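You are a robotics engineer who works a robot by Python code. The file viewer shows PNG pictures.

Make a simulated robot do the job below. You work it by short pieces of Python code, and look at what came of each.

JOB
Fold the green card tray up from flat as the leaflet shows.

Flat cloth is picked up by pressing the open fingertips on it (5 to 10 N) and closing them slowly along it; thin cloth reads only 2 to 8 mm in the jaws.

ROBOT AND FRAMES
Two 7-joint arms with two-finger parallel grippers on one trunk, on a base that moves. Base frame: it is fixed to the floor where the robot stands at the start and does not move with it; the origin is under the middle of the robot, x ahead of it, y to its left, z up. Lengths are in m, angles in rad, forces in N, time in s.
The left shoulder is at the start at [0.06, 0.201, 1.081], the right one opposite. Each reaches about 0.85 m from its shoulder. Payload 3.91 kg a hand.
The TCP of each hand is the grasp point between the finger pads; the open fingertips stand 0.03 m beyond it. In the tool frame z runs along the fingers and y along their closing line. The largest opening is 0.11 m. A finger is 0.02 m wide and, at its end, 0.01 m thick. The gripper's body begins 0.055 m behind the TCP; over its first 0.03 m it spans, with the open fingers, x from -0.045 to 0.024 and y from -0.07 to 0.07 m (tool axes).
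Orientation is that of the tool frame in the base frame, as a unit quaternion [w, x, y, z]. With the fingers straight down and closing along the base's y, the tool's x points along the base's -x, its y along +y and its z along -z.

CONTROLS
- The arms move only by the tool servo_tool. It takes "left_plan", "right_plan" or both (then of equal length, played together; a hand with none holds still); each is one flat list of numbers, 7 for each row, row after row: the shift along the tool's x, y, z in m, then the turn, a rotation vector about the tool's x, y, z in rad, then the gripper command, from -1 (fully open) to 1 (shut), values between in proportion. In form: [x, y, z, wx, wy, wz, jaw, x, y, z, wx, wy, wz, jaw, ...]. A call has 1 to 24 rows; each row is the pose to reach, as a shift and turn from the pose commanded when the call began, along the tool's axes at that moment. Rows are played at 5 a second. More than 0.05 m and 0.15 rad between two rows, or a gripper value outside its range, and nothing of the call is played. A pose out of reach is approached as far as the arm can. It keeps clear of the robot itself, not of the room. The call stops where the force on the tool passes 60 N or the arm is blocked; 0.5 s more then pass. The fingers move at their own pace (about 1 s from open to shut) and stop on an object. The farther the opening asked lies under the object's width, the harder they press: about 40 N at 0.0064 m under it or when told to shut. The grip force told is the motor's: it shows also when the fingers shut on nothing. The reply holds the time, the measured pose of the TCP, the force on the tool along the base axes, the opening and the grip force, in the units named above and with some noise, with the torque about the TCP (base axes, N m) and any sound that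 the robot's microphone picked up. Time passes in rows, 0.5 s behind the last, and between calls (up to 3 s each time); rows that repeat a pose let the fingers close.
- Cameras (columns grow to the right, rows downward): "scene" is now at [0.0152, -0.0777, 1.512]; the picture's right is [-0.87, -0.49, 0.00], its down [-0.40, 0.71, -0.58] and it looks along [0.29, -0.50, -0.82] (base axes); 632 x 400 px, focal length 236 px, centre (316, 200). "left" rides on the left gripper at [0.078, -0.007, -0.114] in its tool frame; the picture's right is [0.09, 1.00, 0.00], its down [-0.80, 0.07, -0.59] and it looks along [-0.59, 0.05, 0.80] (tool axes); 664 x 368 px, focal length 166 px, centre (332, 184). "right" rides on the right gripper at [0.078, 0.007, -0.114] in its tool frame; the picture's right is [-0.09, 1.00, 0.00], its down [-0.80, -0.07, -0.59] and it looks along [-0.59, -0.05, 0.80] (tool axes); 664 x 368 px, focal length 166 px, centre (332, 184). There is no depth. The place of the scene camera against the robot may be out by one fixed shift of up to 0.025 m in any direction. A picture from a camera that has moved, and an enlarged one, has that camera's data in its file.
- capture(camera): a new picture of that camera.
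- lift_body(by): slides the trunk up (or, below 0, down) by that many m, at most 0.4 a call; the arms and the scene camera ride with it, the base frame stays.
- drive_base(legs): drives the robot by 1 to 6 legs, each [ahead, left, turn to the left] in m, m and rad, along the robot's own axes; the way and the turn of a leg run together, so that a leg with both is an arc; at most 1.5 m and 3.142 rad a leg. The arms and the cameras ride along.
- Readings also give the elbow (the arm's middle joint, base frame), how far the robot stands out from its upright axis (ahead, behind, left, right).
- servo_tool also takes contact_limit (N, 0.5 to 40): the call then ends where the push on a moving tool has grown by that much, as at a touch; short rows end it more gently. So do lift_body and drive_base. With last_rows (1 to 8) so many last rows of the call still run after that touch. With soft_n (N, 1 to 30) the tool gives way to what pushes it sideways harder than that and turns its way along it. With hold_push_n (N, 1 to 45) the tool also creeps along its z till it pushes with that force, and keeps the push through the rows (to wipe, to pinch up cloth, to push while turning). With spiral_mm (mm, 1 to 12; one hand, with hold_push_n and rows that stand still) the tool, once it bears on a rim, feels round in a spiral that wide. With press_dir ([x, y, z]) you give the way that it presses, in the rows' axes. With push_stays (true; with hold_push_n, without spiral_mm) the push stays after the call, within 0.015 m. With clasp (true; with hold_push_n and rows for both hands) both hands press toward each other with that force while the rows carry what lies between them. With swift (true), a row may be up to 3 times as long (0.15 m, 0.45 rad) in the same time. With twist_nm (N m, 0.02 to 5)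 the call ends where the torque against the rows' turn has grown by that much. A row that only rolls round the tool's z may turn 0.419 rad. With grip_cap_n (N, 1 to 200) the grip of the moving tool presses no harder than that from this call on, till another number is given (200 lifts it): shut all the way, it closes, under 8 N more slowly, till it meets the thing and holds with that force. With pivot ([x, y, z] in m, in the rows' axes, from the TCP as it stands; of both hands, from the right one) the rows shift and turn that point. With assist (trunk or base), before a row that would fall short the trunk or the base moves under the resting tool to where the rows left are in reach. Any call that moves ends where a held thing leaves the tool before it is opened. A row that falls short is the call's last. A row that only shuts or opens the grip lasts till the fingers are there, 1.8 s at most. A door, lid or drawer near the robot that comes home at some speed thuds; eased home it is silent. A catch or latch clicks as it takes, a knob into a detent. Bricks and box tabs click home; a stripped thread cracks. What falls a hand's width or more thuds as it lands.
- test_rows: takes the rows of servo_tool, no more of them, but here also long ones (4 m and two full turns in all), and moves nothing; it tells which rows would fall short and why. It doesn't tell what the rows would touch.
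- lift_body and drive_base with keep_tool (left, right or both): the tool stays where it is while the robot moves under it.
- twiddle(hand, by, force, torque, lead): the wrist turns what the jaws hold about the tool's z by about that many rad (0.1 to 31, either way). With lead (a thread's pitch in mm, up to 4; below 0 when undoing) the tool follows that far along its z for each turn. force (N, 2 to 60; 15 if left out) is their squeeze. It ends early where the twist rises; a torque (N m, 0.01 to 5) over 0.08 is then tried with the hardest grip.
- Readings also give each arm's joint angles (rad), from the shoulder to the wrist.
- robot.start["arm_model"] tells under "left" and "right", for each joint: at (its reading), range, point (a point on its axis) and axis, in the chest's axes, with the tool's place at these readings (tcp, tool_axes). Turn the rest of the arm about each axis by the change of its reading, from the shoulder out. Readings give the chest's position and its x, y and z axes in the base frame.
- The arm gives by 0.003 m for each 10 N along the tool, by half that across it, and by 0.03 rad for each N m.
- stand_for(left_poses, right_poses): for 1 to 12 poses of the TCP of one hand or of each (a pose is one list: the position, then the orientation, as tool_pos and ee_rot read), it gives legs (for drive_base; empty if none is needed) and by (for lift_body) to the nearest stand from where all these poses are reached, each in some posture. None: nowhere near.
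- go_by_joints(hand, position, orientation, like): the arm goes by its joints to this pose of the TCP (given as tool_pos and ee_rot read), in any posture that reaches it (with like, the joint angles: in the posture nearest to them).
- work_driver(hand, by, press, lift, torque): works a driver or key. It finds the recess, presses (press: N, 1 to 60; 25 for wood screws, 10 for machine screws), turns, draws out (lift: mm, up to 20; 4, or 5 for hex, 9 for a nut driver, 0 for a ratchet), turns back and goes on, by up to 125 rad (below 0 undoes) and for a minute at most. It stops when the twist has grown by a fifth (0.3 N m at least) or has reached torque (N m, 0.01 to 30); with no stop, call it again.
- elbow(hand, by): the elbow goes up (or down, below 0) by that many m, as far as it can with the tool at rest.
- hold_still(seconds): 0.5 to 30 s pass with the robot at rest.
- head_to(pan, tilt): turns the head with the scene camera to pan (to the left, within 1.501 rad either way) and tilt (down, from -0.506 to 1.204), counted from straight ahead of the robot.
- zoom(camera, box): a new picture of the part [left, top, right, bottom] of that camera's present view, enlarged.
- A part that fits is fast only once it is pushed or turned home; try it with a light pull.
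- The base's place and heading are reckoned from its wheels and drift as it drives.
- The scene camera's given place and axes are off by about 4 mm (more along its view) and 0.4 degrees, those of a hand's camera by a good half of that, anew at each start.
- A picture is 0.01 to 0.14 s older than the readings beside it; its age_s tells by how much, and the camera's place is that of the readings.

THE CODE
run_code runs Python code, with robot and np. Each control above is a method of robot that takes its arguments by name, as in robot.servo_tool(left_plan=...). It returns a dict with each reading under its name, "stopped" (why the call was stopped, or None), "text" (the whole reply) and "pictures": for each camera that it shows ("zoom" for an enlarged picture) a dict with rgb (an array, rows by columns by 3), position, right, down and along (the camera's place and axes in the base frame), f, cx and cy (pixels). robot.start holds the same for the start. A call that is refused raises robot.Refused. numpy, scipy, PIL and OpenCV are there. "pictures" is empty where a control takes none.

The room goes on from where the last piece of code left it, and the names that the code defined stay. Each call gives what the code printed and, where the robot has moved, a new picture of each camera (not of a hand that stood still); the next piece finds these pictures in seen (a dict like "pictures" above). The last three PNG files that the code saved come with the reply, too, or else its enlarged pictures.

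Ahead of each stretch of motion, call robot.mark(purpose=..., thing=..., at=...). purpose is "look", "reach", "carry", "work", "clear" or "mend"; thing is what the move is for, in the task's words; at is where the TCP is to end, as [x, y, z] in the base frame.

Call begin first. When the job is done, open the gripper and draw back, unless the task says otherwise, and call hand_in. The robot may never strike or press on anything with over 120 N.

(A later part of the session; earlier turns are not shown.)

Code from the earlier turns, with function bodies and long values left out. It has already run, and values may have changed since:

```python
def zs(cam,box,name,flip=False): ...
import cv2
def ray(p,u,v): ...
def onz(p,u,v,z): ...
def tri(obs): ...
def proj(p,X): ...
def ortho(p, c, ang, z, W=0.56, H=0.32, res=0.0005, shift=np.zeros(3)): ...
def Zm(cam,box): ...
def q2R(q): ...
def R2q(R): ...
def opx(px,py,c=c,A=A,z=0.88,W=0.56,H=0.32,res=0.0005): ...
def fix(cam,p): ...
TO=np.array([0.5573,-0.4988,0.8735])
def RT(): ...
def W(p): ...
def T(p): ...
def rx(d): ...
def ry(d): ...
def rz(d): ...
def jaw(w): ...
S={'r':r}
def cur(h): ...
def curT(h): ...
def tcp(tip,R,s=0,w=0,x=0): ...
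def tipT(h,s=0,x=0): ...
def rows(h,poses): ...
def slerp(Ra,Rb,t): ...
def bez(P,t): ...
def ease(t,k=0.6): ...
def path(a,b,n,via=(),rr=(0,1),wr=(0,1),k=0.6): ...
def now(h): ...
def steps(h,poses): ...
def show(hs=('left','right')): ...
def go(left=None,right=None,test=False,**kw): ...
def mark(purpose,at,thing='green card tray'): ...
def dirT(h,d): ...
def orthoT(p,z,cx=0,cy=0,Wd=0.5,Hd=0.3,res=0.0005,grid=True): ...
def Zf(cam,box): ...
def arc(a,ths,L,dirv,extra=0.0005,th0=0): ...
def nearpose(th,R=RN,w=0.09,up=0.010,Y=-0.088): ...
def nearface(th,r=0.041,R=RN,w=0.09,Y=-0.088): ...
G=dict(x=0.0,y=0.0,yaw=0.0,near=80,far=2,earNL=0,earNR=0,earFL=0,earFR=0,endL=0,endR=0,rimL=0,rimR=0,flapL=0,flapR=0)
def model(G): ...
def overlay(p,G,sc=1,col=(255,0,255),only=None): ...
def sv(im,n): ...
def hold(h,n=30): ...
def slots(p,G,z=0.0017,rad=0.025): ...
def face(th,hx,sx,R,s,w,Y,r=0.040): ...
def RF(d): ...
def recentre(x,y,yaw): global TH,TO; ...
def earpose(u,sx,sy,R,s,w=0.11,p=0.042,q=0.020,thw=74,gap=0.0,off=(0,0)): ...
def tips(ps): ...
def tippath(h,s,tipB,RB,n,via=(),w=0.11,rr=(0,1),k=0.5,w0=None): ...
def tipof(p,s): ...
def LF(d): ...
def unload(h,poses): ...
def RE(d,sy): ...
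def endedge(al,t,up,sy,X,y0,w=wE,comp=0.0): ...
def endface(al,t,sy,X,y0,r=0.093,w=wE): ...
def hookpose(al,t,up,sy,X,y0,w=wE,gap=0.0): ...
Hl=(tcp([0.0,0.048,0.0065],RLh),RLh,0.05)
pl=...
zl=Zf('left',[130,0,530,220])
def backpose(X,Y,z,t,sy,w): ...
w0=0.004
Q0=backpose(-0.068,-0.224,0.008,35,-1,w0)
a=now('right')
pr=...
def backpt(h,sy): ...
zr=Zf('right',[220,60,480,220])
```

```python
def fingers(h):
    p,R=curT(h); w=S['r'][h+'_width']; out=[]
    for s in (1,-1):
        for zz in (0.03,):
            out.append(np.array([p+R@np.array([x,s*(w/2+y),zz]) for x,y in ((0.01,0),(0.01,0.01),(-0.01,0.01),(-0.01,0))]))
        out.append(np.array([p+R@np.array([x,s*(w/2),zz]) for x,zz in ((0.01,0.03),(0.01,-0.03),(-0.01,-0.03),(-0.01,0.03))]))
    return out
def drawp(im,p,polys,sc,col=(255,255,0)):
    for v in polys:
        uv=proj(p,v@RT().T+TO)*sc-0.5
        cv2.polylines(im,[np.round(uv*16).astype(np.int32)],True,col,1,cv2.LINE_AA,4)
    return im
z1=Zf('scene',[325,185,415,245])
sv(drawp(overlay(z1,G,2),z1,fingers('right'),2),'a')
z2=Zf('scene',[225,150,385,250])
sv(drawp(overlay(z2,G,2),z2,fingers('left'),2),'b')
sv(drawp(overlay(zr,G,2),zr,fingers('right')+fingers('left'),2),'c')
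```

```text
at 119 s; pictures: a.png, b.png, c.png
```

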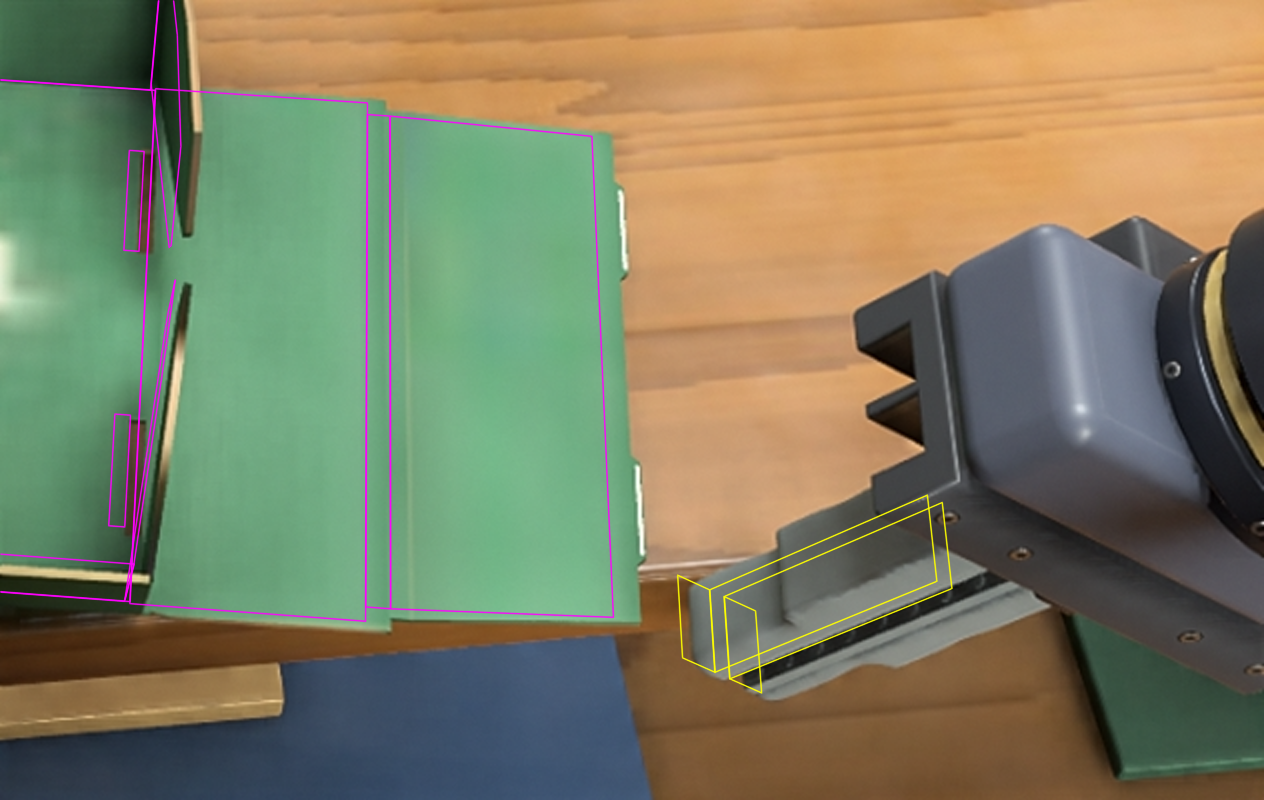

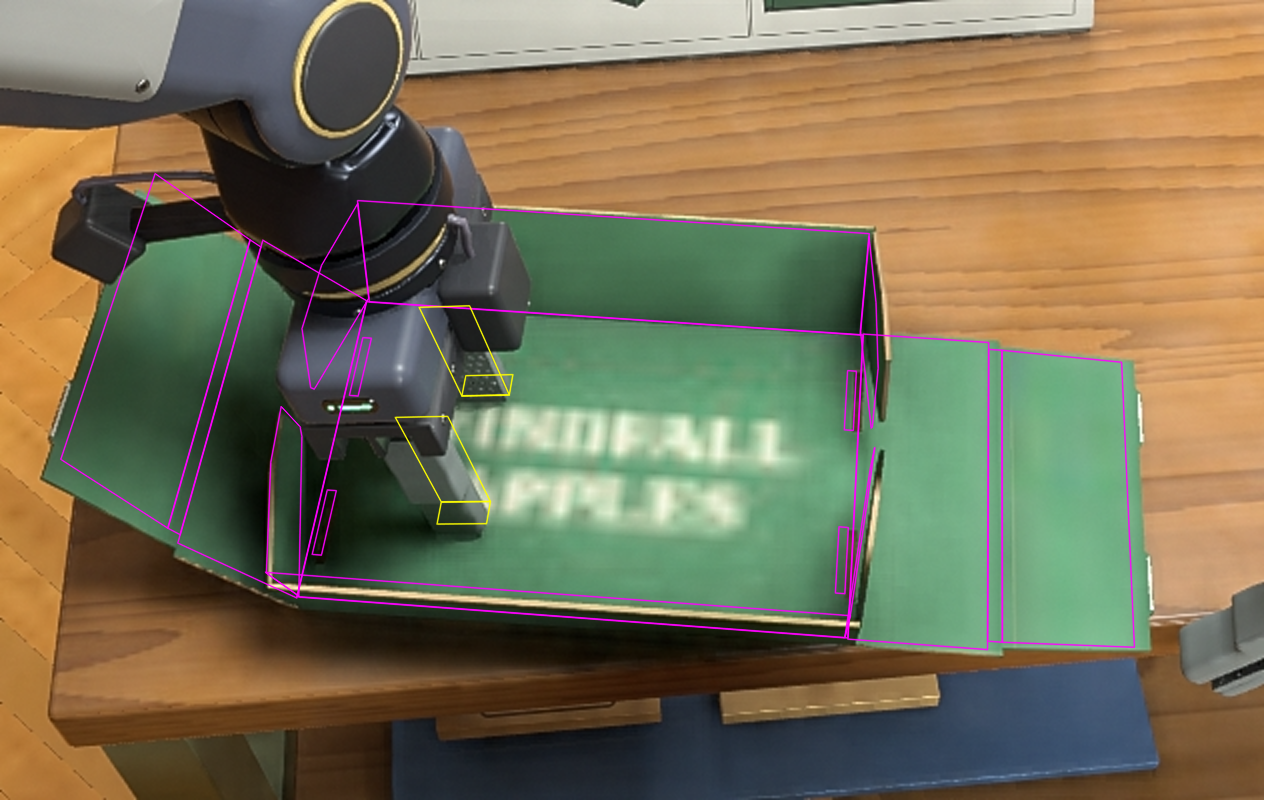

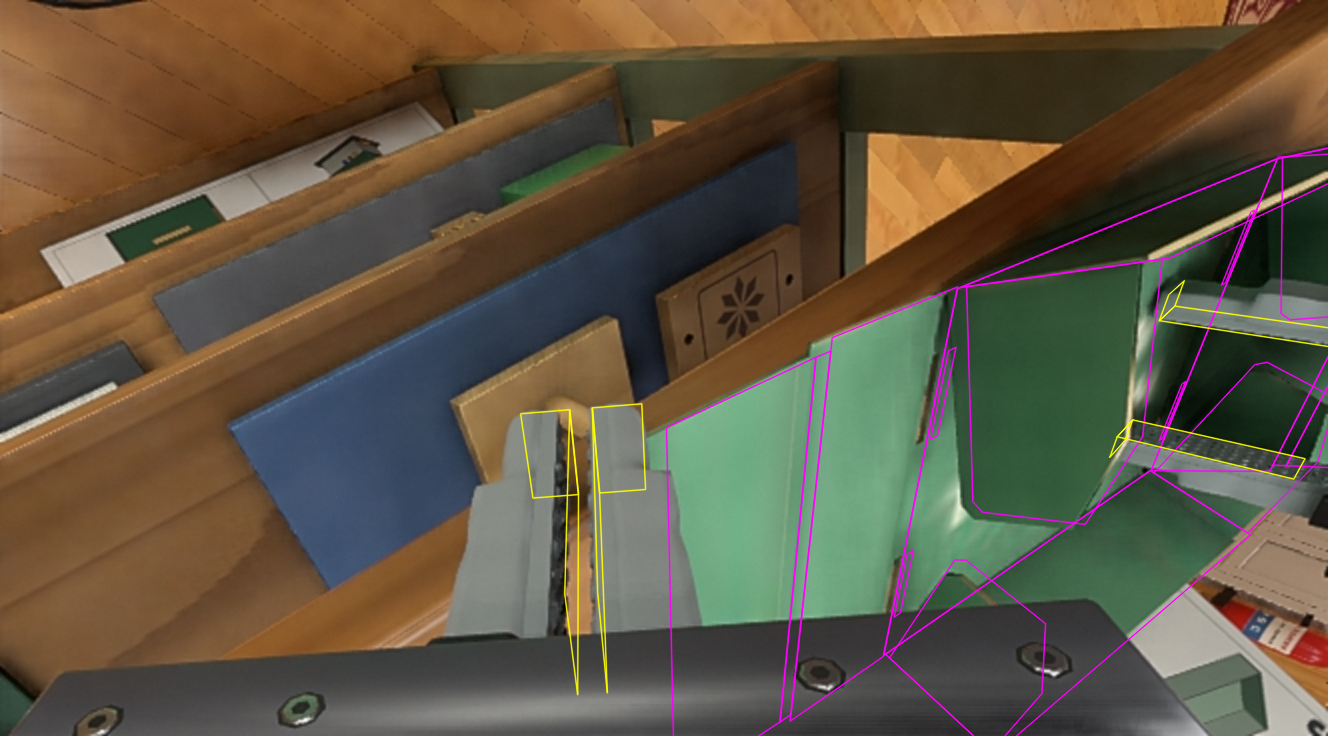

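```python
yR=0.1056
def edgeB(al,t,up,sy,X,y0,w,gap=0.0):
    A_=np.radians(al); R=RE(t,sy)
    e=np.array([X,sy*(y0+0.1075*np.cos(A_)+0.00085*np.sin(A_)+gap),0.00085+0.1075*np.sin(A_)-0.00085*np.cos(A_)])+up*R[:,2]
    return backpose(*e,t,sy,w)
K0=edgeB(0,35,0.015,-1,-0.0658,yR,w0,gap=0.004)
a=now('right')
pr=path(a,K0,5,via=[K0[0]+np.array([-0.002,-0.014,-0.002])])
mark('reach',K0[0])
go(right=pr,contact_limit=4)
print(backpt('right',-1))
if not S['r']['stopped']:
    pr=[edgeB(al,35,up,-1,X,yR,w0) for al,up,X in ((0.5,0.013,-0.066),(4,0.014,-0.066),(9,0.015,-0.066),(16,0.016,-0.065),(25,0.017,-0.062))]
    mark('work',pr[-1][0])
    go(right=pr)
    print(backpt('right',-1))
zr=Zf('right',[220,60,480,220])
sv(overlay(zr,dict(G,endR=20,rimR=5,flapR=5),2),'a'); sv(Zf('scene',[315,175,415,245])['rgb'],'b')
```

```text
right tip [ -65.6 -217.3  -20.7] w 0.0046 g 0.1 F [ 0.4 -1.1  0.1] M [ 0.   -0.02  0.01] z [-0.002  0.574 -0.819] y [-0.003  0.819  0.574]
t 120.5 stopped None ["right joints allow a turn about the tool's z of: [4.363, -3.84]"]
[-0.06558674 -0.2071862  -0.01361332]
right tip [ -63.6 -203.5   27.3] w 0.0048 g 0.1 F [-1.2 -1.5 -0.7] M [-0.05  0.02 -0.02] z [-0.002  0.572 -0.82 ] y [-0.003  0.82   0.572]
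t 121.9 stopped None ["right joints allow a turn about the tool's z of: [4.189, -3.84]"]
[-0.06363946 -0.19331903  0.03439411]
at 122 s; pictures: scene, right, a.png, b.png
```

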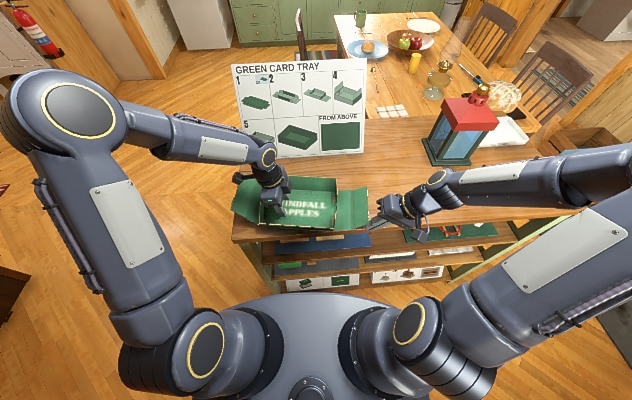

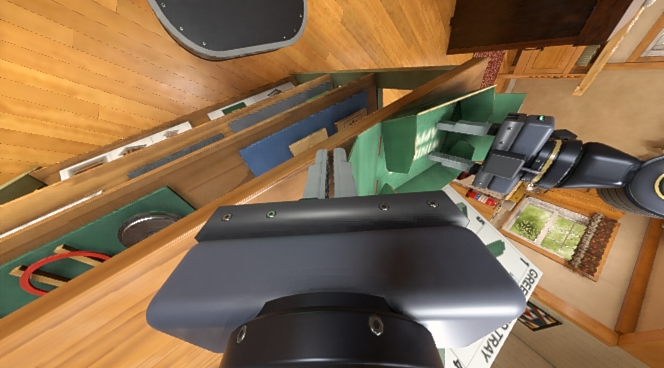

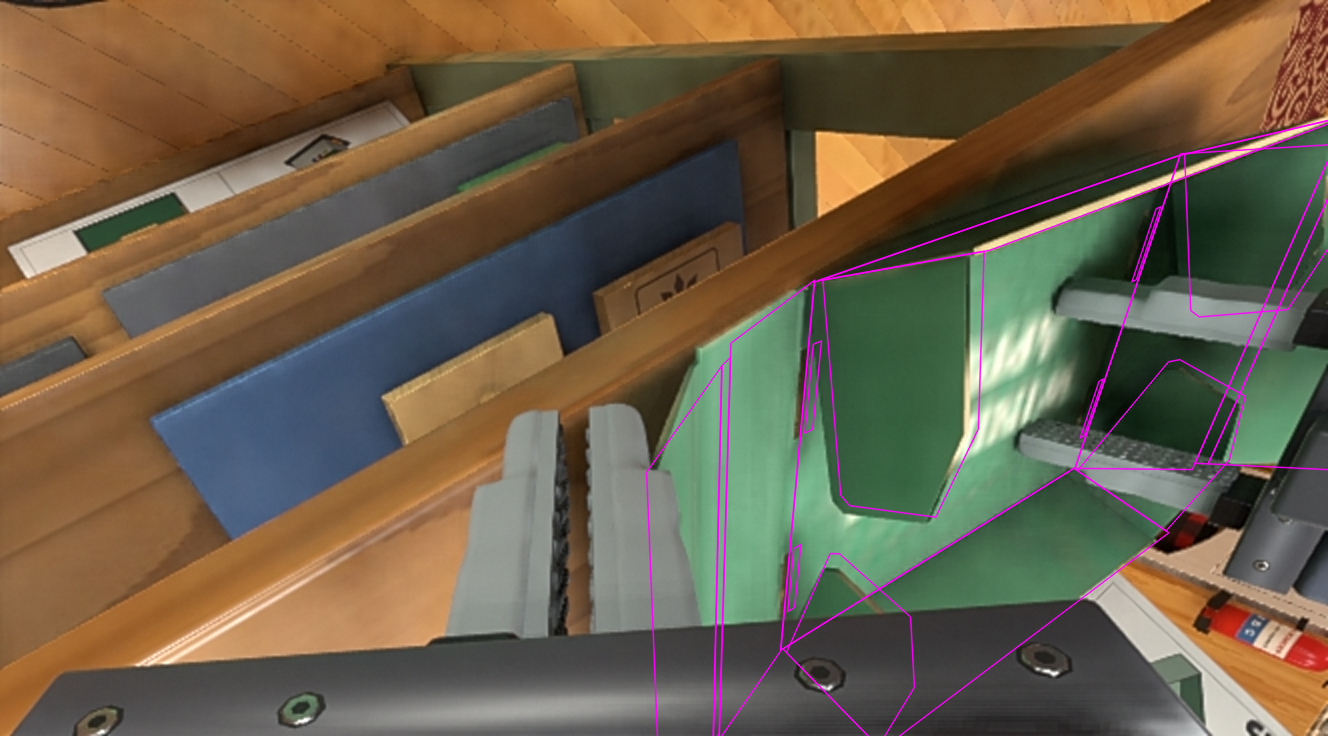

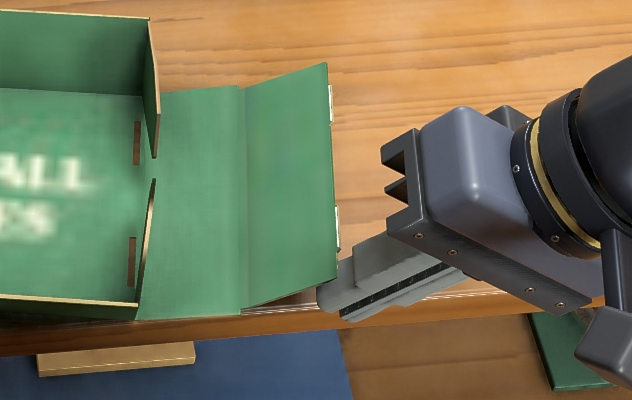

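```python
def faceB(al,t,sy,X,y0,w,r=0.092):
    A_=np.radians(al)
    return backpose(X,sy*(y0+r*np.cos(A_)+0.00085*np.sin(A_)),0.00085+r*np.sin(A_)-0.00085*np.cos(A_),t,sy,w)
wR=0.046
pr=[edgeB(33,35,0.016,-1,-0.062,yR,w0),edgeB(43,35,0.016,-1,-0.058,yR,w0)]
pr+=[faceB(al,t,-1,X,yR,w,r=0.091) for al,t,X,w in ((54,33,-0.050,0.008),(64,28,-0.039,0.018),(74,22,-0.026,0.028),(83,16,-0.013,0.038),(91,10,-0.003,wR),(97,5,0.001,wR),(100,2,0.001,wR))]
mark('work',pr[-1][0])
go(right=pr); show(['left'])
print(backpt('right',-1))
zr=Zf('right',[200,20,480,220])
sv(overlay(zr,dict(G,endR=90,rimR=10,flapR=10,earNR=90,earFR=90),2),'a'); sv(Zf('scene',[290,165,390,235])['rgb'],'b')
```

```text
right tip [   2.6 -124.9   88.1] w 0.0458 g 0.2 F [ 0.1 -0.4  0.8] M [0.06 0.02 0.  ] z [-0.     0.029 -1.   ] y [0.008 1.    0.029]
t 124.7 stopped None ["right joints allow a turn about the tool's z of: [3.491, -4.189]"]
left tip [ 0.6 47.5  2.4] w 0.0502 g 0.3 F [-4.1 -0.1 24.7] M [0.14 0.17 0.23] z [ 0.001 -0.159 -0.987] y [1.    0.    0.001]
t 124.7 stopped None ["right joints allow a turn about the tool's z of: [3.491, -4.189]"]
[ 0.00290146 -0.09206464  0.08906989]
at 125 s; pictures: scene, right, a.png, b.png
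```

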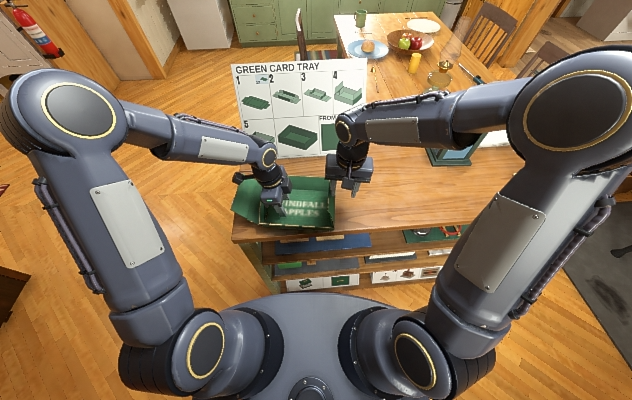

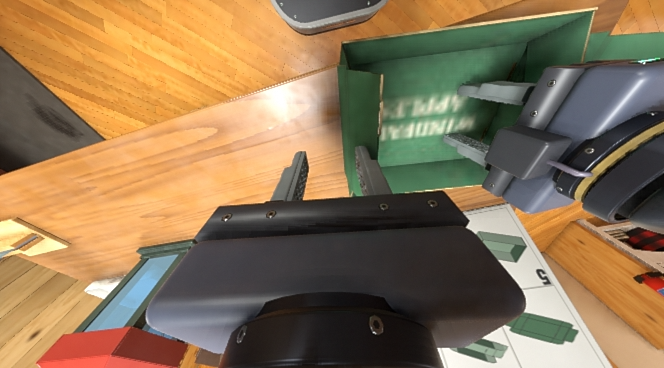

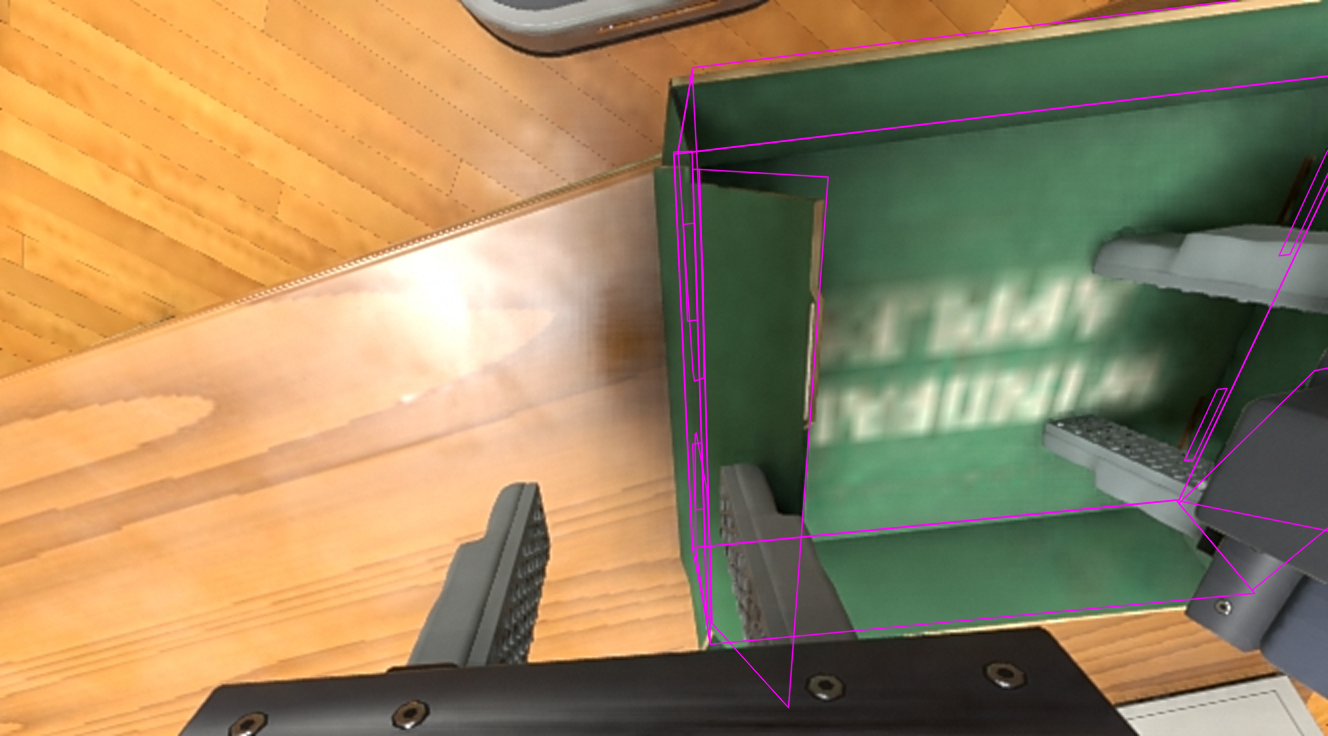

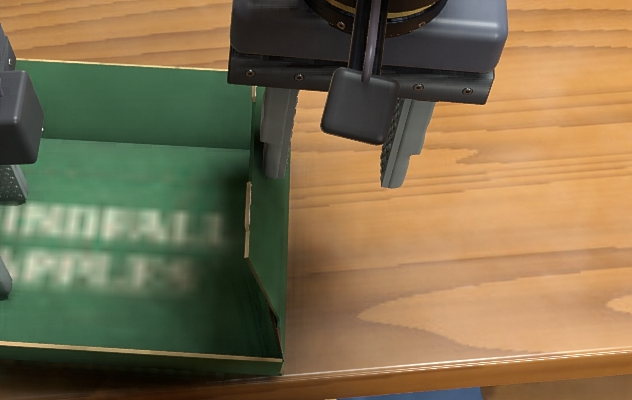

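```python
from scipy.optimize import least_squares
def fit(G0,obs,keys,sc=2):
    def res(v):
        g=dict(G0,**dict(zip(keys,v))); M=model(g); out=[]
        for p,k,i,uv in obs:
            P=M[k][i] if isinstance(i,int) else M[k][list(i)].mean(0)
            out+=list(proj(p,W(P))*sc-np.array(uv))
        return np.array(out)
    r_=least_squares(res,[G0[k] for k in keys],x_scale=[0.001 if k in 'xy' else 1 for k in keys])
    print(dict(zip(keys,r_.x.round(4))),res(r_.x).round(0)); return dict(G0,**dict(zip(keys,r_.x)))
G1=dict(G,endR=90,rimR=10,flapR=10,earNR=90,earFR=90)
obs=[(zr,'near',2,(675,84)),(zr,'far',2,(702,648)),(zr,'endR',2,(660,168)),(zr,'flapR',2,(818,201)),(zr,'slotL1',(1,2),(1186,456)),(zr,'slotL-1',(1,2),(1307,160))]
G2=fit(G1,obs,['x','y','yaw','near','far','endR','flapR'])
sv(drawp(overlay(zr,G2,2),zr,fingers('right')+fingers('left'),2),'a')
zl=Zf('left',[130,0,530,220]); sv(overlay(zl,G,1),'b')
```

```text
{'x': np.float64(0.0023), 'y': np.float64(-0.004), 'yaw': np.float64(0.5518), 'near': np.float64(70.8629), 'far': np.float64(75.8196), 'endR': np.float64(86.7898), 'flapR': np.float64(22.46)} [-3.  0.  0. -0.  1.  5. -1. -3. -7.  8.  9. -4.]
at 125 s; pictures: a.png, b.png
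```

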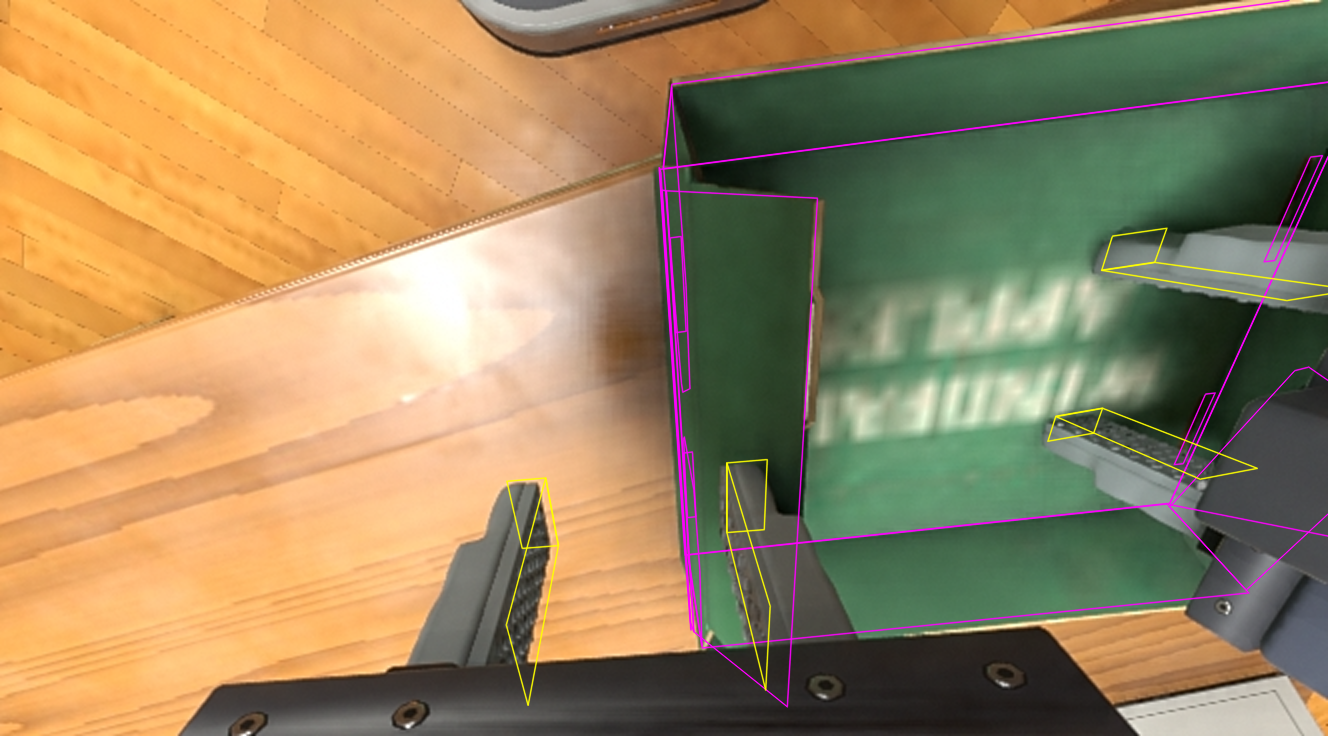

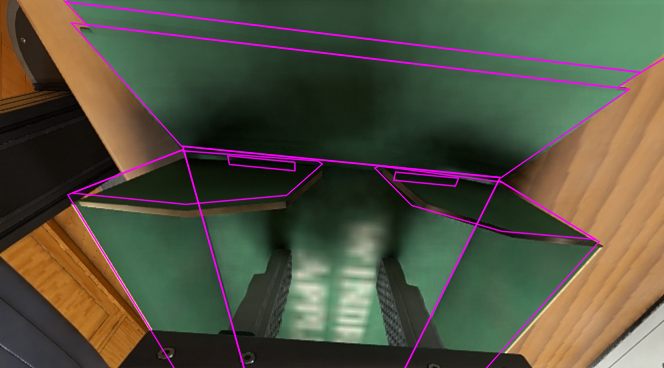

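```python
yR=0.107;XR=0.003
def flappt(gam,r,al=90):
    b=np.radians(al+(gam-al)/2); g=np.radians(gam); A_=np.radians(al)
    H2=np.array([0.0525*np.cos(A_),0.00085+0.0525*np.sin(A_)])+0.005*np.array([np.cos(b),np.sin(b)])
    return H2+r*np.array([np.cos(g),np.sin(g)])+0.00085*np.array([np.sin(g),-np.cos(g)])
def rollB(gam,r,sy,X,y0,w):
    y,z=flappt(gam,r); return backpose(X,sy*(y0+y),z,0,sy,w)
pr=[rollB(g,r_,-1,XR,yR,wR) for g,r_ in ((128,0.037),(141,0.039),(155,0.040),(168,0.041),(178,0.042))]
mark('work',pr[-1][0])
go(right=pr); show(['left'])
print(backpt('right',-1))
zr=Zf('right',[200,20,480,220])
G2.update(endR=90,rimR=44,flapR=44,near=76,far=78)
sv(overlay(zr,G2,2),'a'); sv(Zf('scene',[290,165,390,235])['rgb'],'b')
```

```text
right tip [  2.9 -93.2  59.7] w 0.0459 g 0.5 F [-0.3  0.8  4.3] M [0.15 0.01 0.01] z [-0.001  0.01  -1.   ] y [-0.002  1.     0.01 ]
t 126.2 stopped None ["right joints allow a turn about the tool's z of: [3.491, -4.363]"]
left tip [ 0.7 47.5  2.4] w 0.0502 g 0.2 F [-3.1  0.2 23.8] M [0.1  0.16 0.24] z [ 0.002 -0.161 -0.987] y [ 1.    -0.001  0.002]
t 126.2 stopped None ["right joints allow a turn about the tool's z of: [3.491, -4.363]"]
[ 0.00279695 -0.06025788  0.06003601]
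at 126 s; pictures: scene, right, a.png, b.png
```

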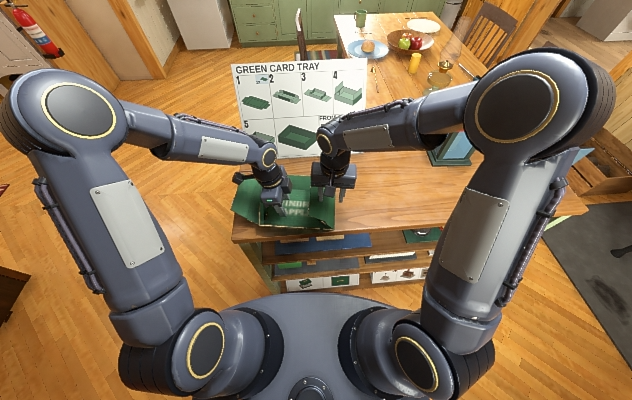

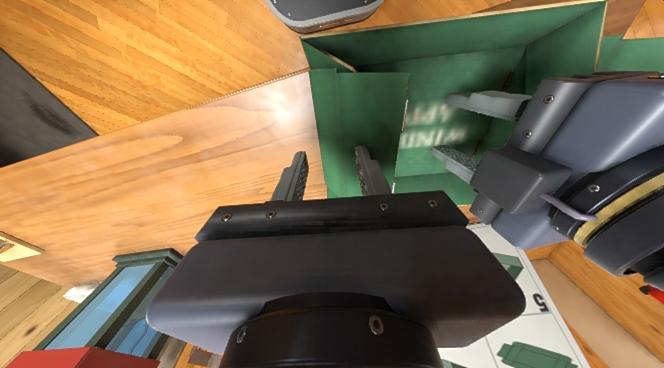

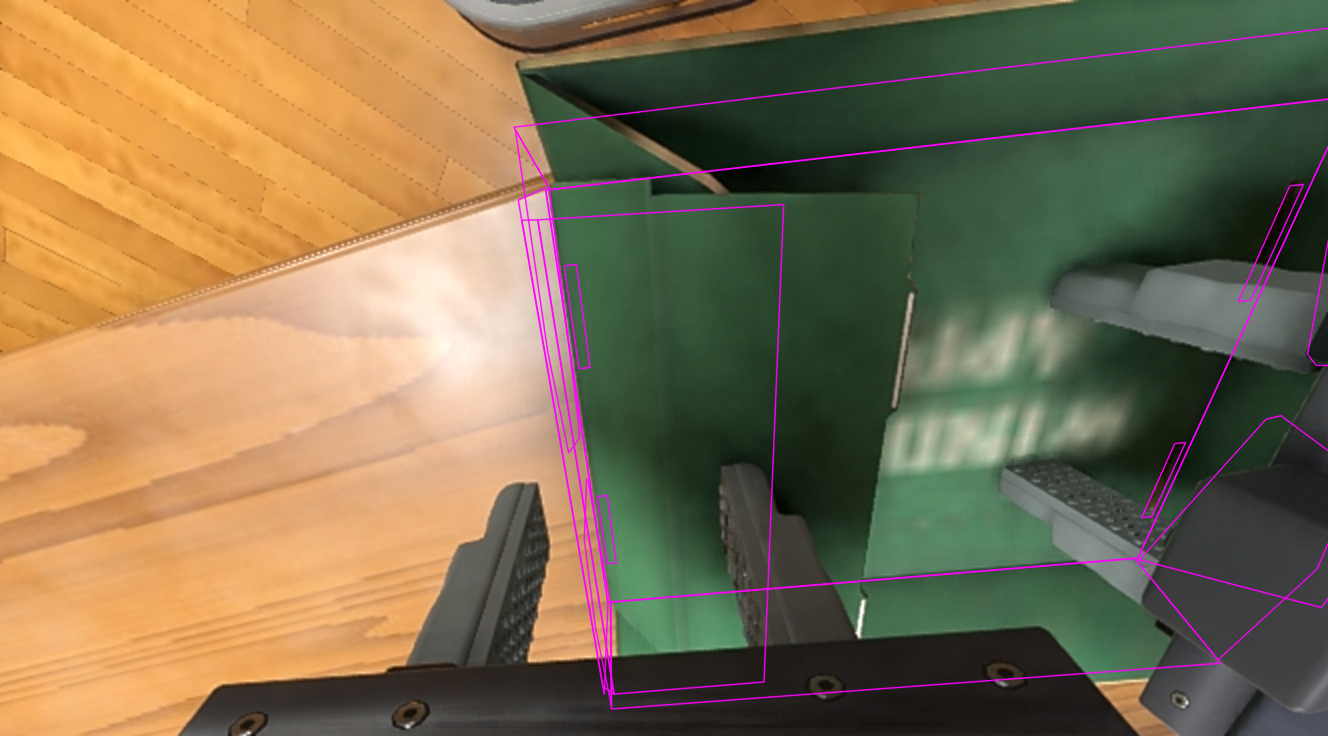

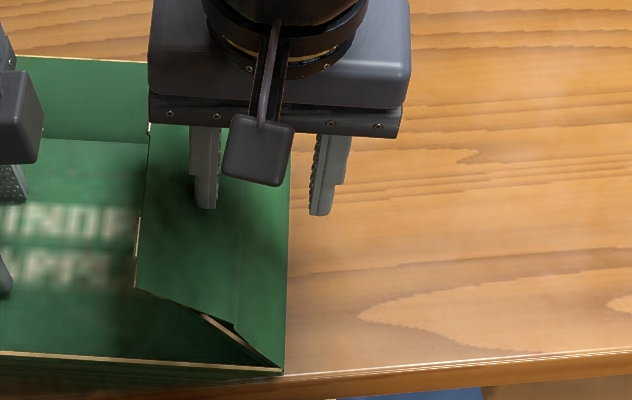

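```python
G3=dict(G2,endR=115,rimR=25,flapR=25,earNR=135,earFR=135,near=68,far=70)
def fit2(G0,obs,keys,sc=2,tie=('rimR','flapR')):
    def mk(v):
        g=dict(G0,**dict(zip(keys,v)))
        if tie: g[tie[1]]=g[tie[0]]
        return g
    def res(v):
        M=model(mk(v)); out=[]
        for p,k,i,uv in obs:
            P=M[k][i] if isinstance(i,int) else M[k][list(i)].mean(0)
            out+=list(proj(p,W(P))*sc-np.array(uv))
        return np.array(out)
    r_=least_squares(res,[G0[k] for k in keys],x_scale=[0.001 if k in 'xy' else 1 for k in keys])
    print({k:float(v) for k,v in zip(keys,r_.x.round(4))},res(r_.x).round(0)); return mk(r_.x)
obs=[(zr,'near',2,(520,69)),(zr,'endR',3,(553,180)),(zr,'endR',2,(651,181)),(zr,'flapR',2,(920,194))]
G3=fit2(G3,obs,['x','y','near','endR','rimR'])
sv(drawp(overlay(zr,G3,2),zr,fingers('right'),2),'a')
M=model(G3); print(M['rimR'][:,1:].round(4),M['flapR'][:,1:].round(4)); print(tipT('right',1),tipT('right',-1))
```

```text
{'x': 0.0015, 'y': -0.0015, 'near': 66.6651, 'endR': 118.4733, 'rimR': 13.8349} [-0.  0.  1.  3. -0. -2. -0. -0.]
[[-0.0804  0.0474]
 [-0.0767  0.0515]
 [-0.078   0.0515]
 [-0.0817  0.0474]] [[-0.0767  0.0515]
 [-0.0361  0.0788]
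 [-0.0373  0.0788]
 [-0.078   0.0515]]
[ 0.0028184  -0.07025734  0.05993451] [ 0.00291687 -0.11615487  0.05946861]
at 126 s; pictures: a.png
```

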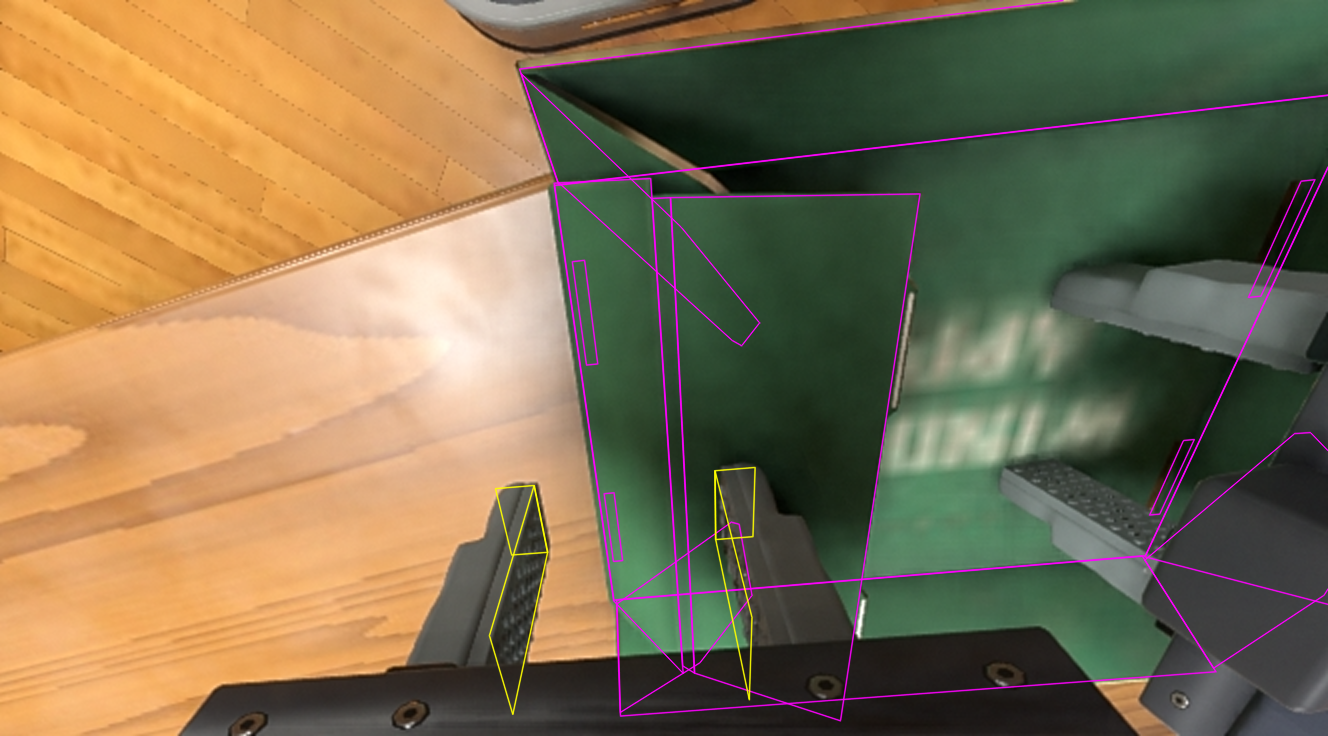

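```python
import math
def sim(pts,al,be,almax,bemax,Mb=0.07,Mr=0.09,ke=0.0027,mu=0.9,n=500,verbose=True):
    # pts: (y of inner pad, z of tips, opening). y outward from end crease. angles in deg
    al,be,almax,bemax=map(math.radians,(al,be,almax,bemax)); k=3000.; st={}; out=[]
    def law(t,tm,M): return M*(t-0.52*tm)/(0.48*tm)
    prev=None
    for A,B in zip(pts[:-1],pts[1:]):
        for i in range(n):
            t=(i+1)/n; py,pz,w=[a+(b-a)*t for a,b in zip(A,B)]
            H1=(0.0525*math.cos(al),0.00085+0.0525*math.sin(al)); b=al+be/2; g=al+be
            H2=(H1[0]+0.005*math.cos(b),H1[1]+0.005*math.sin(b)); d=(math.cos(g),math.sin(g)); nn=(d[1],-d[0])
            Qa=Qb=0; F=[0,0]; info=''
            def app(P,f,onflap=True):
                nonlocal Qa,Qb
                Qa+=P[0]*f[1]-(P[1]-0.00085)*f[0]
                if onflap: Qb+=0.5*((P[0]-H1[0])*f[1]-(P[1]-H1[1])*f[0])+0.5*((P[0]-H2[0])*f[1]-(P[1]-H2[1])*f[0])
                F[0]+=f[0];F[1]+=f[1]
            for nm,P in (('b',(py-0.009,pz)),('p',(py,pz))):
                r=(P[0]-H2[0])*d[0]+(P[1]-H2[1])*d[1]; h=(P[0]-H2[0])*nn[0]+(P[1]-H2[1])*nn[1]-0.00085
                if -0.003<h<0 and -0.003<r<0.0497:
                    N=-k*h; r0=st.get(nm,r); Tt=k*(r-r0)
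                    if abs(Tt)>mu*N: Tt=math.copysign(mu*N,Tt); r0=r-Tt/k
                    st[nm]=r0; app(P,(-N*nn[0]+Tt*d[0],-N*nn[1]+Tt*d[1])); info+=' %s r=%.3f t/n=%.1f'%(nm,r,Tt/N)
                else: st.pop(nm,None)
            E=(H2[0]+0.0497*d[0]+0.00085*nn[0],H2[1]+0.0497*d[1]+0.00085*nn[1])
            if py-0.009<E[0]<py and E[1]>pz:
                if E[1]-pz<py-E[0] and E[1]-pz<0.003:
                    N=k*(E[1]-pz); s=py-E[0]; s0=st.get('e',s); Tt=k*(s-s0)
                    if abs(Tt)>mu*N: Tt=math.copysign(mu*N,Tt); s0=s-Tt/k
                    st['e']=s0; app(E,(Tt,-N)); info+=' endface'
                elif py-E[0]<0.003:
                    N=k*(py-E[0]); s=pz-E[1]; s0=st.get('f',s); Tt=k*(s-s0)
                    if abs(Tt)>mu*N: Tt=math.copysign(mu*N,Tt); s0=s-Tt/k
                    st['f']=s0; app(E,(N,Tt)); info+=' padface'
            else: st.pop('e',None); st.pop('f',None)
            if H1[0]+0.00085>py+w and H1[1]>pz:
                app(H1,(-k*(H1[0]+0.00085-py-w),0),False); info+=' outer'
            Qa-=law(al,almax,Mb)+ke*max(0,math.degrees(al)-88); Qb-=law(be,bemax,Mr)
            al+=Qa*0.008; be+=Qb*0.025; almax=max(al,almax); bemax=max(be,bemax)
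        out.append((round(math.degrees(al)),round(math.degrees(be)),info,np.round(F,1)))
        if verbose: print(np.round(B,4),out[-1])
    return out
def PB(g,r,al,w=0.046):
    y,z=flappt(g,r,al); return (y+0.009,z,w)
def PP(g,r,al,w=0.046):
    y,z=flappt(g,r,al); return (y,z,w)
# replay of what was done
done=[PB(119,0.035,87)]*2+[PB(g,r_,90) for g,r_ in ((128,0.037),(141,0.039),(155,0.040),(168,0.041),(178,0.042))]
for Mr in (0.08,0.10,0.12):
    print(Mr); sim(done,87,32,87,40,Mr=Mr,n=1500)
```

```text
0.08
[-0.0056  0.0892  0.046 ] (88, 30, ' b r=0.035 t/n=-0.7', array([-0.6, -1.2]))
[-0.0147  0.0878  0.046 ] (94, 30, ' b r=0.035 t/n=0.6', array([-1.1, -0. ]))
[-0.0229  0.0831  0.046 ] (97, 35, ' b r=0.035 t/n=-0.8', array([-0.4, -2.2]))
[-0.0296  0.0752  0.046 ] (101, 43, ' b r=0.032 t/n=-0.9', array([ 0.4, -3.5]))
[-0.0341  0.0666  0.046 ] (100, 61, ' b r=0.032 t/n=-0.5', array([ 0.3, -2.8]))
[-0.0364  0.0593  0.046 ] (101, 73, ' b r=0.032 t/n=-0.2', array([ 0.2, -2.5]))
0.1
[-0.0056  0.0892  0.046 ] (88, 29, ' b r=0.034 t/n=-0.9', array([-0.6, -1.4]))
[-0.0147  0.0878  0.046 ] (94, 28, ' b r=0.035 t/n=0.4', array([-1.1, -0.2]))
[-0.0229  0.0831  0.046 ] (98, 33, ' b r=0.034 t/n=-0.9', array([-0.3, -2.5]))
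[-0.0296  0.0752  0.046 ] (104, 36, ' b r=0.030 t/n=-0.9', array([ 0.1, -3.4]))
[-0.0341  0.0666  0.046 ] (110, 39, ' b r=0.025 t/n=-0.9', array([ 0.9, -4.6]))
[-0.0364  0.0593  0.046 ] (116, 41, ' b r=0.020 t/n=-0.9', array([ 1.9, -5.8]))
0.12
[-0.0056  0.0892  0.046 ] (89, 27, ' b r=0.034 t/n=-0.9', array([-0.6, -1.4]))
[-0.0147  0.0878  0.046 ] (95, 27, ' b r=0.035 t/n=0.5', array([-1.1, -0.1]))
[-0.0229  0.0831  0.046 ] (99, 31, ' b r=0.034 t/n=-0.9', array([-0.3, -2.5]))
[-0.0296  0.0752  0.046 ] (105, 33, ' b r=0.029 t/n=-0.9', array([ 0. , -3.3]))
[-0.0341  0.0666  0.046 ] (112, 34, ' b r=0.024 t/n=-0.9', array([ 0.6, -4.3]))
[-0.0364  0.0593  0.046 ] (118, 35, ' b r=0.019 t/n=-0.9', array([ 1.4, -5.3]))
at 126 s; pictures: none, as the robot has not moved
```

```python
start=[(-0.0364,0.0593,0.046)]*2
cand=[(-0.0385,0.070,0.046),(-0.039,0.082,0.046),PB(131,0.046,107),PB(143,0.046,110),PB(156,0.045,110),PB(169,0.044,107),PB(181,0.044,102),PP(195,0.035,97),PP(210,0.035,93,0.040),PP(226,0.035,90,0.031),PP(243,0.034,90,0.022),PP(258,0.033,90,0.014)]
print(np.round(cand,4))
for Mr,mu in ((0.10,0.9),(0.12,0.9),(0.14,0.9),(0.12,0.7),(0.12,1.1),(0.14,1.1)):
    o=sim(start+cand,118,29,118,34,Mr=Mr,mu=mu,n=1200,verbose=False)
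    print(Mr,mu,[(a,b,i[3:11]) for a,b,i,F in o])
```

```text
[[-0.0385  0.07    0.046 ]
 [-0.039   0.082   0.046 ]
 [-0.0383  0.0907  0.046 ]
 [-0.0482  0.0826  0.046 ]
 [-0.0531  0.0729  0.046 ]
 [-0.0531  0.0636  0.046 ]
 [-0.0498  0.0554  0.046 ]
 [-0.0446  0.0475  0.046 ]
 [-0.0379  0.0389  0.04  ]
 [-0.0296  0.0306  0.031 ]
 [-0.0211  0.0246  0.022 ]
 [-0.0127  0.0218  0.014 ]]
0.1 0.9 [(117, 23, 'r=0.012 '), (112, 23, 'r=0.023 '), (107, 23, 'r=0.034 '), (103, 23, 'r=0.042 '), (108, 30, 'r=0.040 '), (113, 32, 'r=0.035 '), (118, 34, 'r=0.028 '), (123, 32, 'r=0.019 '), (129, 27, 'r=0.008 '), (130, 18, ''), (89, 18, 'ter'), (90, 18, 'ter'), (89, 17, 'dface ou')]
0.12 0.9 [(117, 22, 'r=0.012 '), (112, 22, 'r=0.023 '), (107, 22, 'r=0.034 '), (103, 22, 'r=0.042 '), (108, 28, 'r=0.040 '), (114, 30, 'r=0.035 '), (120, 30, 'r=0.027 '), (124, 29, 'r=0.018 '), (129, 25, 'r=0.008 '), (130, 18, ''), (89, 18, 'ter'), (90, 18, 'ter'), (89, 17, 'dface ou')]
0.14 0.9 [(117, 22, 'r=0.012 '), (113, 22, 'r=0.023 '), (107, 22, 'r=0.034 '), (104, 22, 'r=0.042 '), (109, 27, 'r=0.040 '), (115, 28, 'r=0.034 '), (120, 28, 'r=0.027 '), (125, 27, 'r=0.018 '), (129, 24, 'r=0.008 '), (130, 18, ''), (89, 18, 'ter'), (90, 18, 'ter'), (89, 17, 'dface ou')]
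0.12 0.7 [(117, 22, 'r=0.012 '), (112, 22, 'r=0.023 '), (107, 23, 'r=0.034 '), (103, 23, 'r=0.042 '), (109, 27, 'r=0.040 '), (115, 29, 'r=0.035 '), (120, 29, 'r=0.027 '), (125, 27, 'r=0.018 '), (129, 24, 'r=0.008 '), (130, 18, ''), (89, 18, 'ter'), (90, 18, 'ter'), (89, 17, 'dface ou')]
0.12 1.1 [(117, 22, 'r=0.012 '), (113, 22, 'r=0.023 '), (107, 22, 'r=0.034 '), (104, 22, 'r=0.042 '), (108, 29, 'r=0.040 '), (114, 31, 'r=0.035 '), (119, 32, 'r=0.028 '), (123, 31, 'r=0.019 '), (129, 27, 'r=0.008 '), (130, 18, ''), (89, 18, 'ter'), (90, 18, 'ter'), (89, 17, 'dface ou')]
0.14 1.1 [(117, 22, 'r=0.012 '), (113, 21, 'r=0.023 '), (107, 22, 'r=0.034 '), (104, 22, 'r=0.042 '), (109, 27, 'r=0.040 '), (115, 29, 'r=0.035 '), (120, 29, 'r=0.027 '), (124, 28, 'r=0.018 '), (129, 25, 'r=0.008 '), (130, 18, ''), (89, 18, 'ter'), (90, 18, 'ter'), (89, 17, 'dface ou')]
at 126 s; pictures: none, as the robot has not moved
```

```python
def PE(al,be,s=0.005,w=0.058):
    y,z=flappt(al+be,0.0497,al); return (y+s,z,w)
def Epath(al0,be0,dy=0,dz=0):
    e=PE(al0,be0)
    P=[(e[0],e[1]+0.003,e[2]),e]+[PE(a_,b_) for a_,b_ in ((al0+1,30),(al0+5,43),(al0+11,56),(80,68),(86,80))]+[PE(90,92,0.007,0.056),PP(196,0.041,91,0.05),PP(211,0.039,90,0.042),PP(227,0.037,90,0.032),PP(243,0.035,90,0.022),PP(258,0.033,90,0.014)]
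    return [(p[0]+dy,p[1]+dz,p[2]) for p in P]
print(np.round(Epath(61,18),4))
for Mr,mu,dy,dz in ((0.12,0.9,0,0),(0.14,0.7,0,0),(0.12,0.9,0.003,0.0015),(0.12,0.9,-0.003,-0.0015),(0.10,0.7,0.002,-0.002),(0.14,0.7,-0.002,0.002)):
    o=sim(Epath(61,18,dy,dz),61.4,17.7,118,34,Mr=Mr,mu=mu,n=1200,verbose=False)
    print(Mr,mu,dy,dz,[(a,b,i[1:11],round(float(np.linalg.norm(F)),1)) for a,b,i,F in o])
```

```text
[[ 0.0425  0.1031  0.058 ]
 [ 0.0425  0.1001  0.058 ]
 [ 0.0299  0.1018  0.058 ]
 [ 0.0112  0.1011  0.058 ]
 [-0.0096  0.0954  0.058 ]
 [-0.0296  0.0842  0.058 ]
 [-0.0423  0.0701  0.058 ]
 [-0.0463  0.0559  0.056 ]
 [-0.0446  0.0458  0.05  ]
 [-0.0382  0.0365  0.042 ]
 [-0.0305  0.0287  0.032 ]
 [-0.0215  0.0237  0.022 ]
 [-0.0127  0.0218  0.014 ]]
0.12 0.9 0 0 [(61, 18, 'endface', 0.5), (65, 24, 'endface', 4.1), (70, 34, 'endface', 7.7), (74, 52, 'endface', 5.0), (82, 65, 'endface', 3.8), (87, 78, 'endface', 3.3), (89, 92, 'p r=0.044 ', 3.1), (89, 106, 'p r=0.043 ', 3.0), (86, 121, 'p r=0.042 ', 2.3), (88, 135, 'p r=0.038 ', 1.7), (89, 151, 'p r=0.036 ', 1.9), (88, 165, 'p r=0.034 ', 2.9)]
0.14 0.7 0 0 [(61, 18, 'endface', 0.5), (66, 23, 'endface', 4.4), (71, 33, 'endface', 8.6), (83, 28, 'p r=0.041 ', 8.6), (75, 20, '', 0.0), (68, 20, '', 0.0), (65, 20, '', 0.0), (85, 20, 'outer', 0.7), (87, 20, 'outer', 0.7), (89, 20, 'outer', 0.8), (90, 20, 'outer', 0.8), (89, 18, 'padface ou', 1.2)]
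0.12 0.9 0.003 0.0015 [(61, 18, '', 0.0), (61, 18, '', 0.0), (61, 18, '', 0.0), (61, 18, '', 0.0), (61, 18, '', 0.0), (61, 18, '', 0.0), (61, 18, '', 0.0), (61, 18, '', 0.0), (83, 18, 'outer', 0.6), (86, 18, 'outer', 0.7), (87, 18, 'outer', 0.6), (86, 18, 'outer', 0.5)]
0.12 0.9 -0.003 -0.0015 [(60, 21, 'endface', 3.5), (65, 21, 'p r=0.047 ', 0.5), (76, 22, 'p r=0.043 ', 2.5), (81, 36, 'p r=0.041 ', 9.0), (74, 24, '', 0.0), (68, 24, '', 0.0), (65, 24, '', 0.0), (88, 24, 'outer', 0.8), (90, 24, 'outer', 0.8), (92, 24, 'outer', 1.0), (93, 23, 'padface ou', 1.4), (92, 16, 'padface ou', 2.2)]
0.1 0.7 0.002 -0.002 [(58, 25, 'b r=0.048 ', 5.2), (62, 33, 'b r=0.048 ', 6.5), (72, 34, 'b r=0.045 ', 1.0), (88, 29, 'b r=0.039 ', 1.0), (100, 35, 'b r=0.035 ', 2.0), (111, 41, 'b r=0.031 ', 3.4), (118, 53, 'b r=0.025 ', 5.2), (116, 81, 'p r=0.016 ', 6.7), (115, 119, 'p r=0.017 ', 7.2), (101, 141, 'p r=0.030 ', 4.2), (89, 156, 'p r=0.036 ', 3.4), (87, 169, 'p r=0.035 ', 1.5)]
0.14 0.7 -0.002 0.002 [(61, 18, '', 0.0), (61, 18, '', 0.0), (61, 18, '', 0.0), (61, 18, '', 0.0), (61, 18, '', 0.0), (61, 18, '', 0.0), (61, 18, '', 0.0), (61, 18, '', 0.0), (89, 18, 'outer', 0.7), (91, 18, 'outer', 0.9), (92, 18, 'outer', 1.0), (91, 15, 'padface ou', 1.4)]
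at 126 s; pictures: none, as the robot has not moved
```

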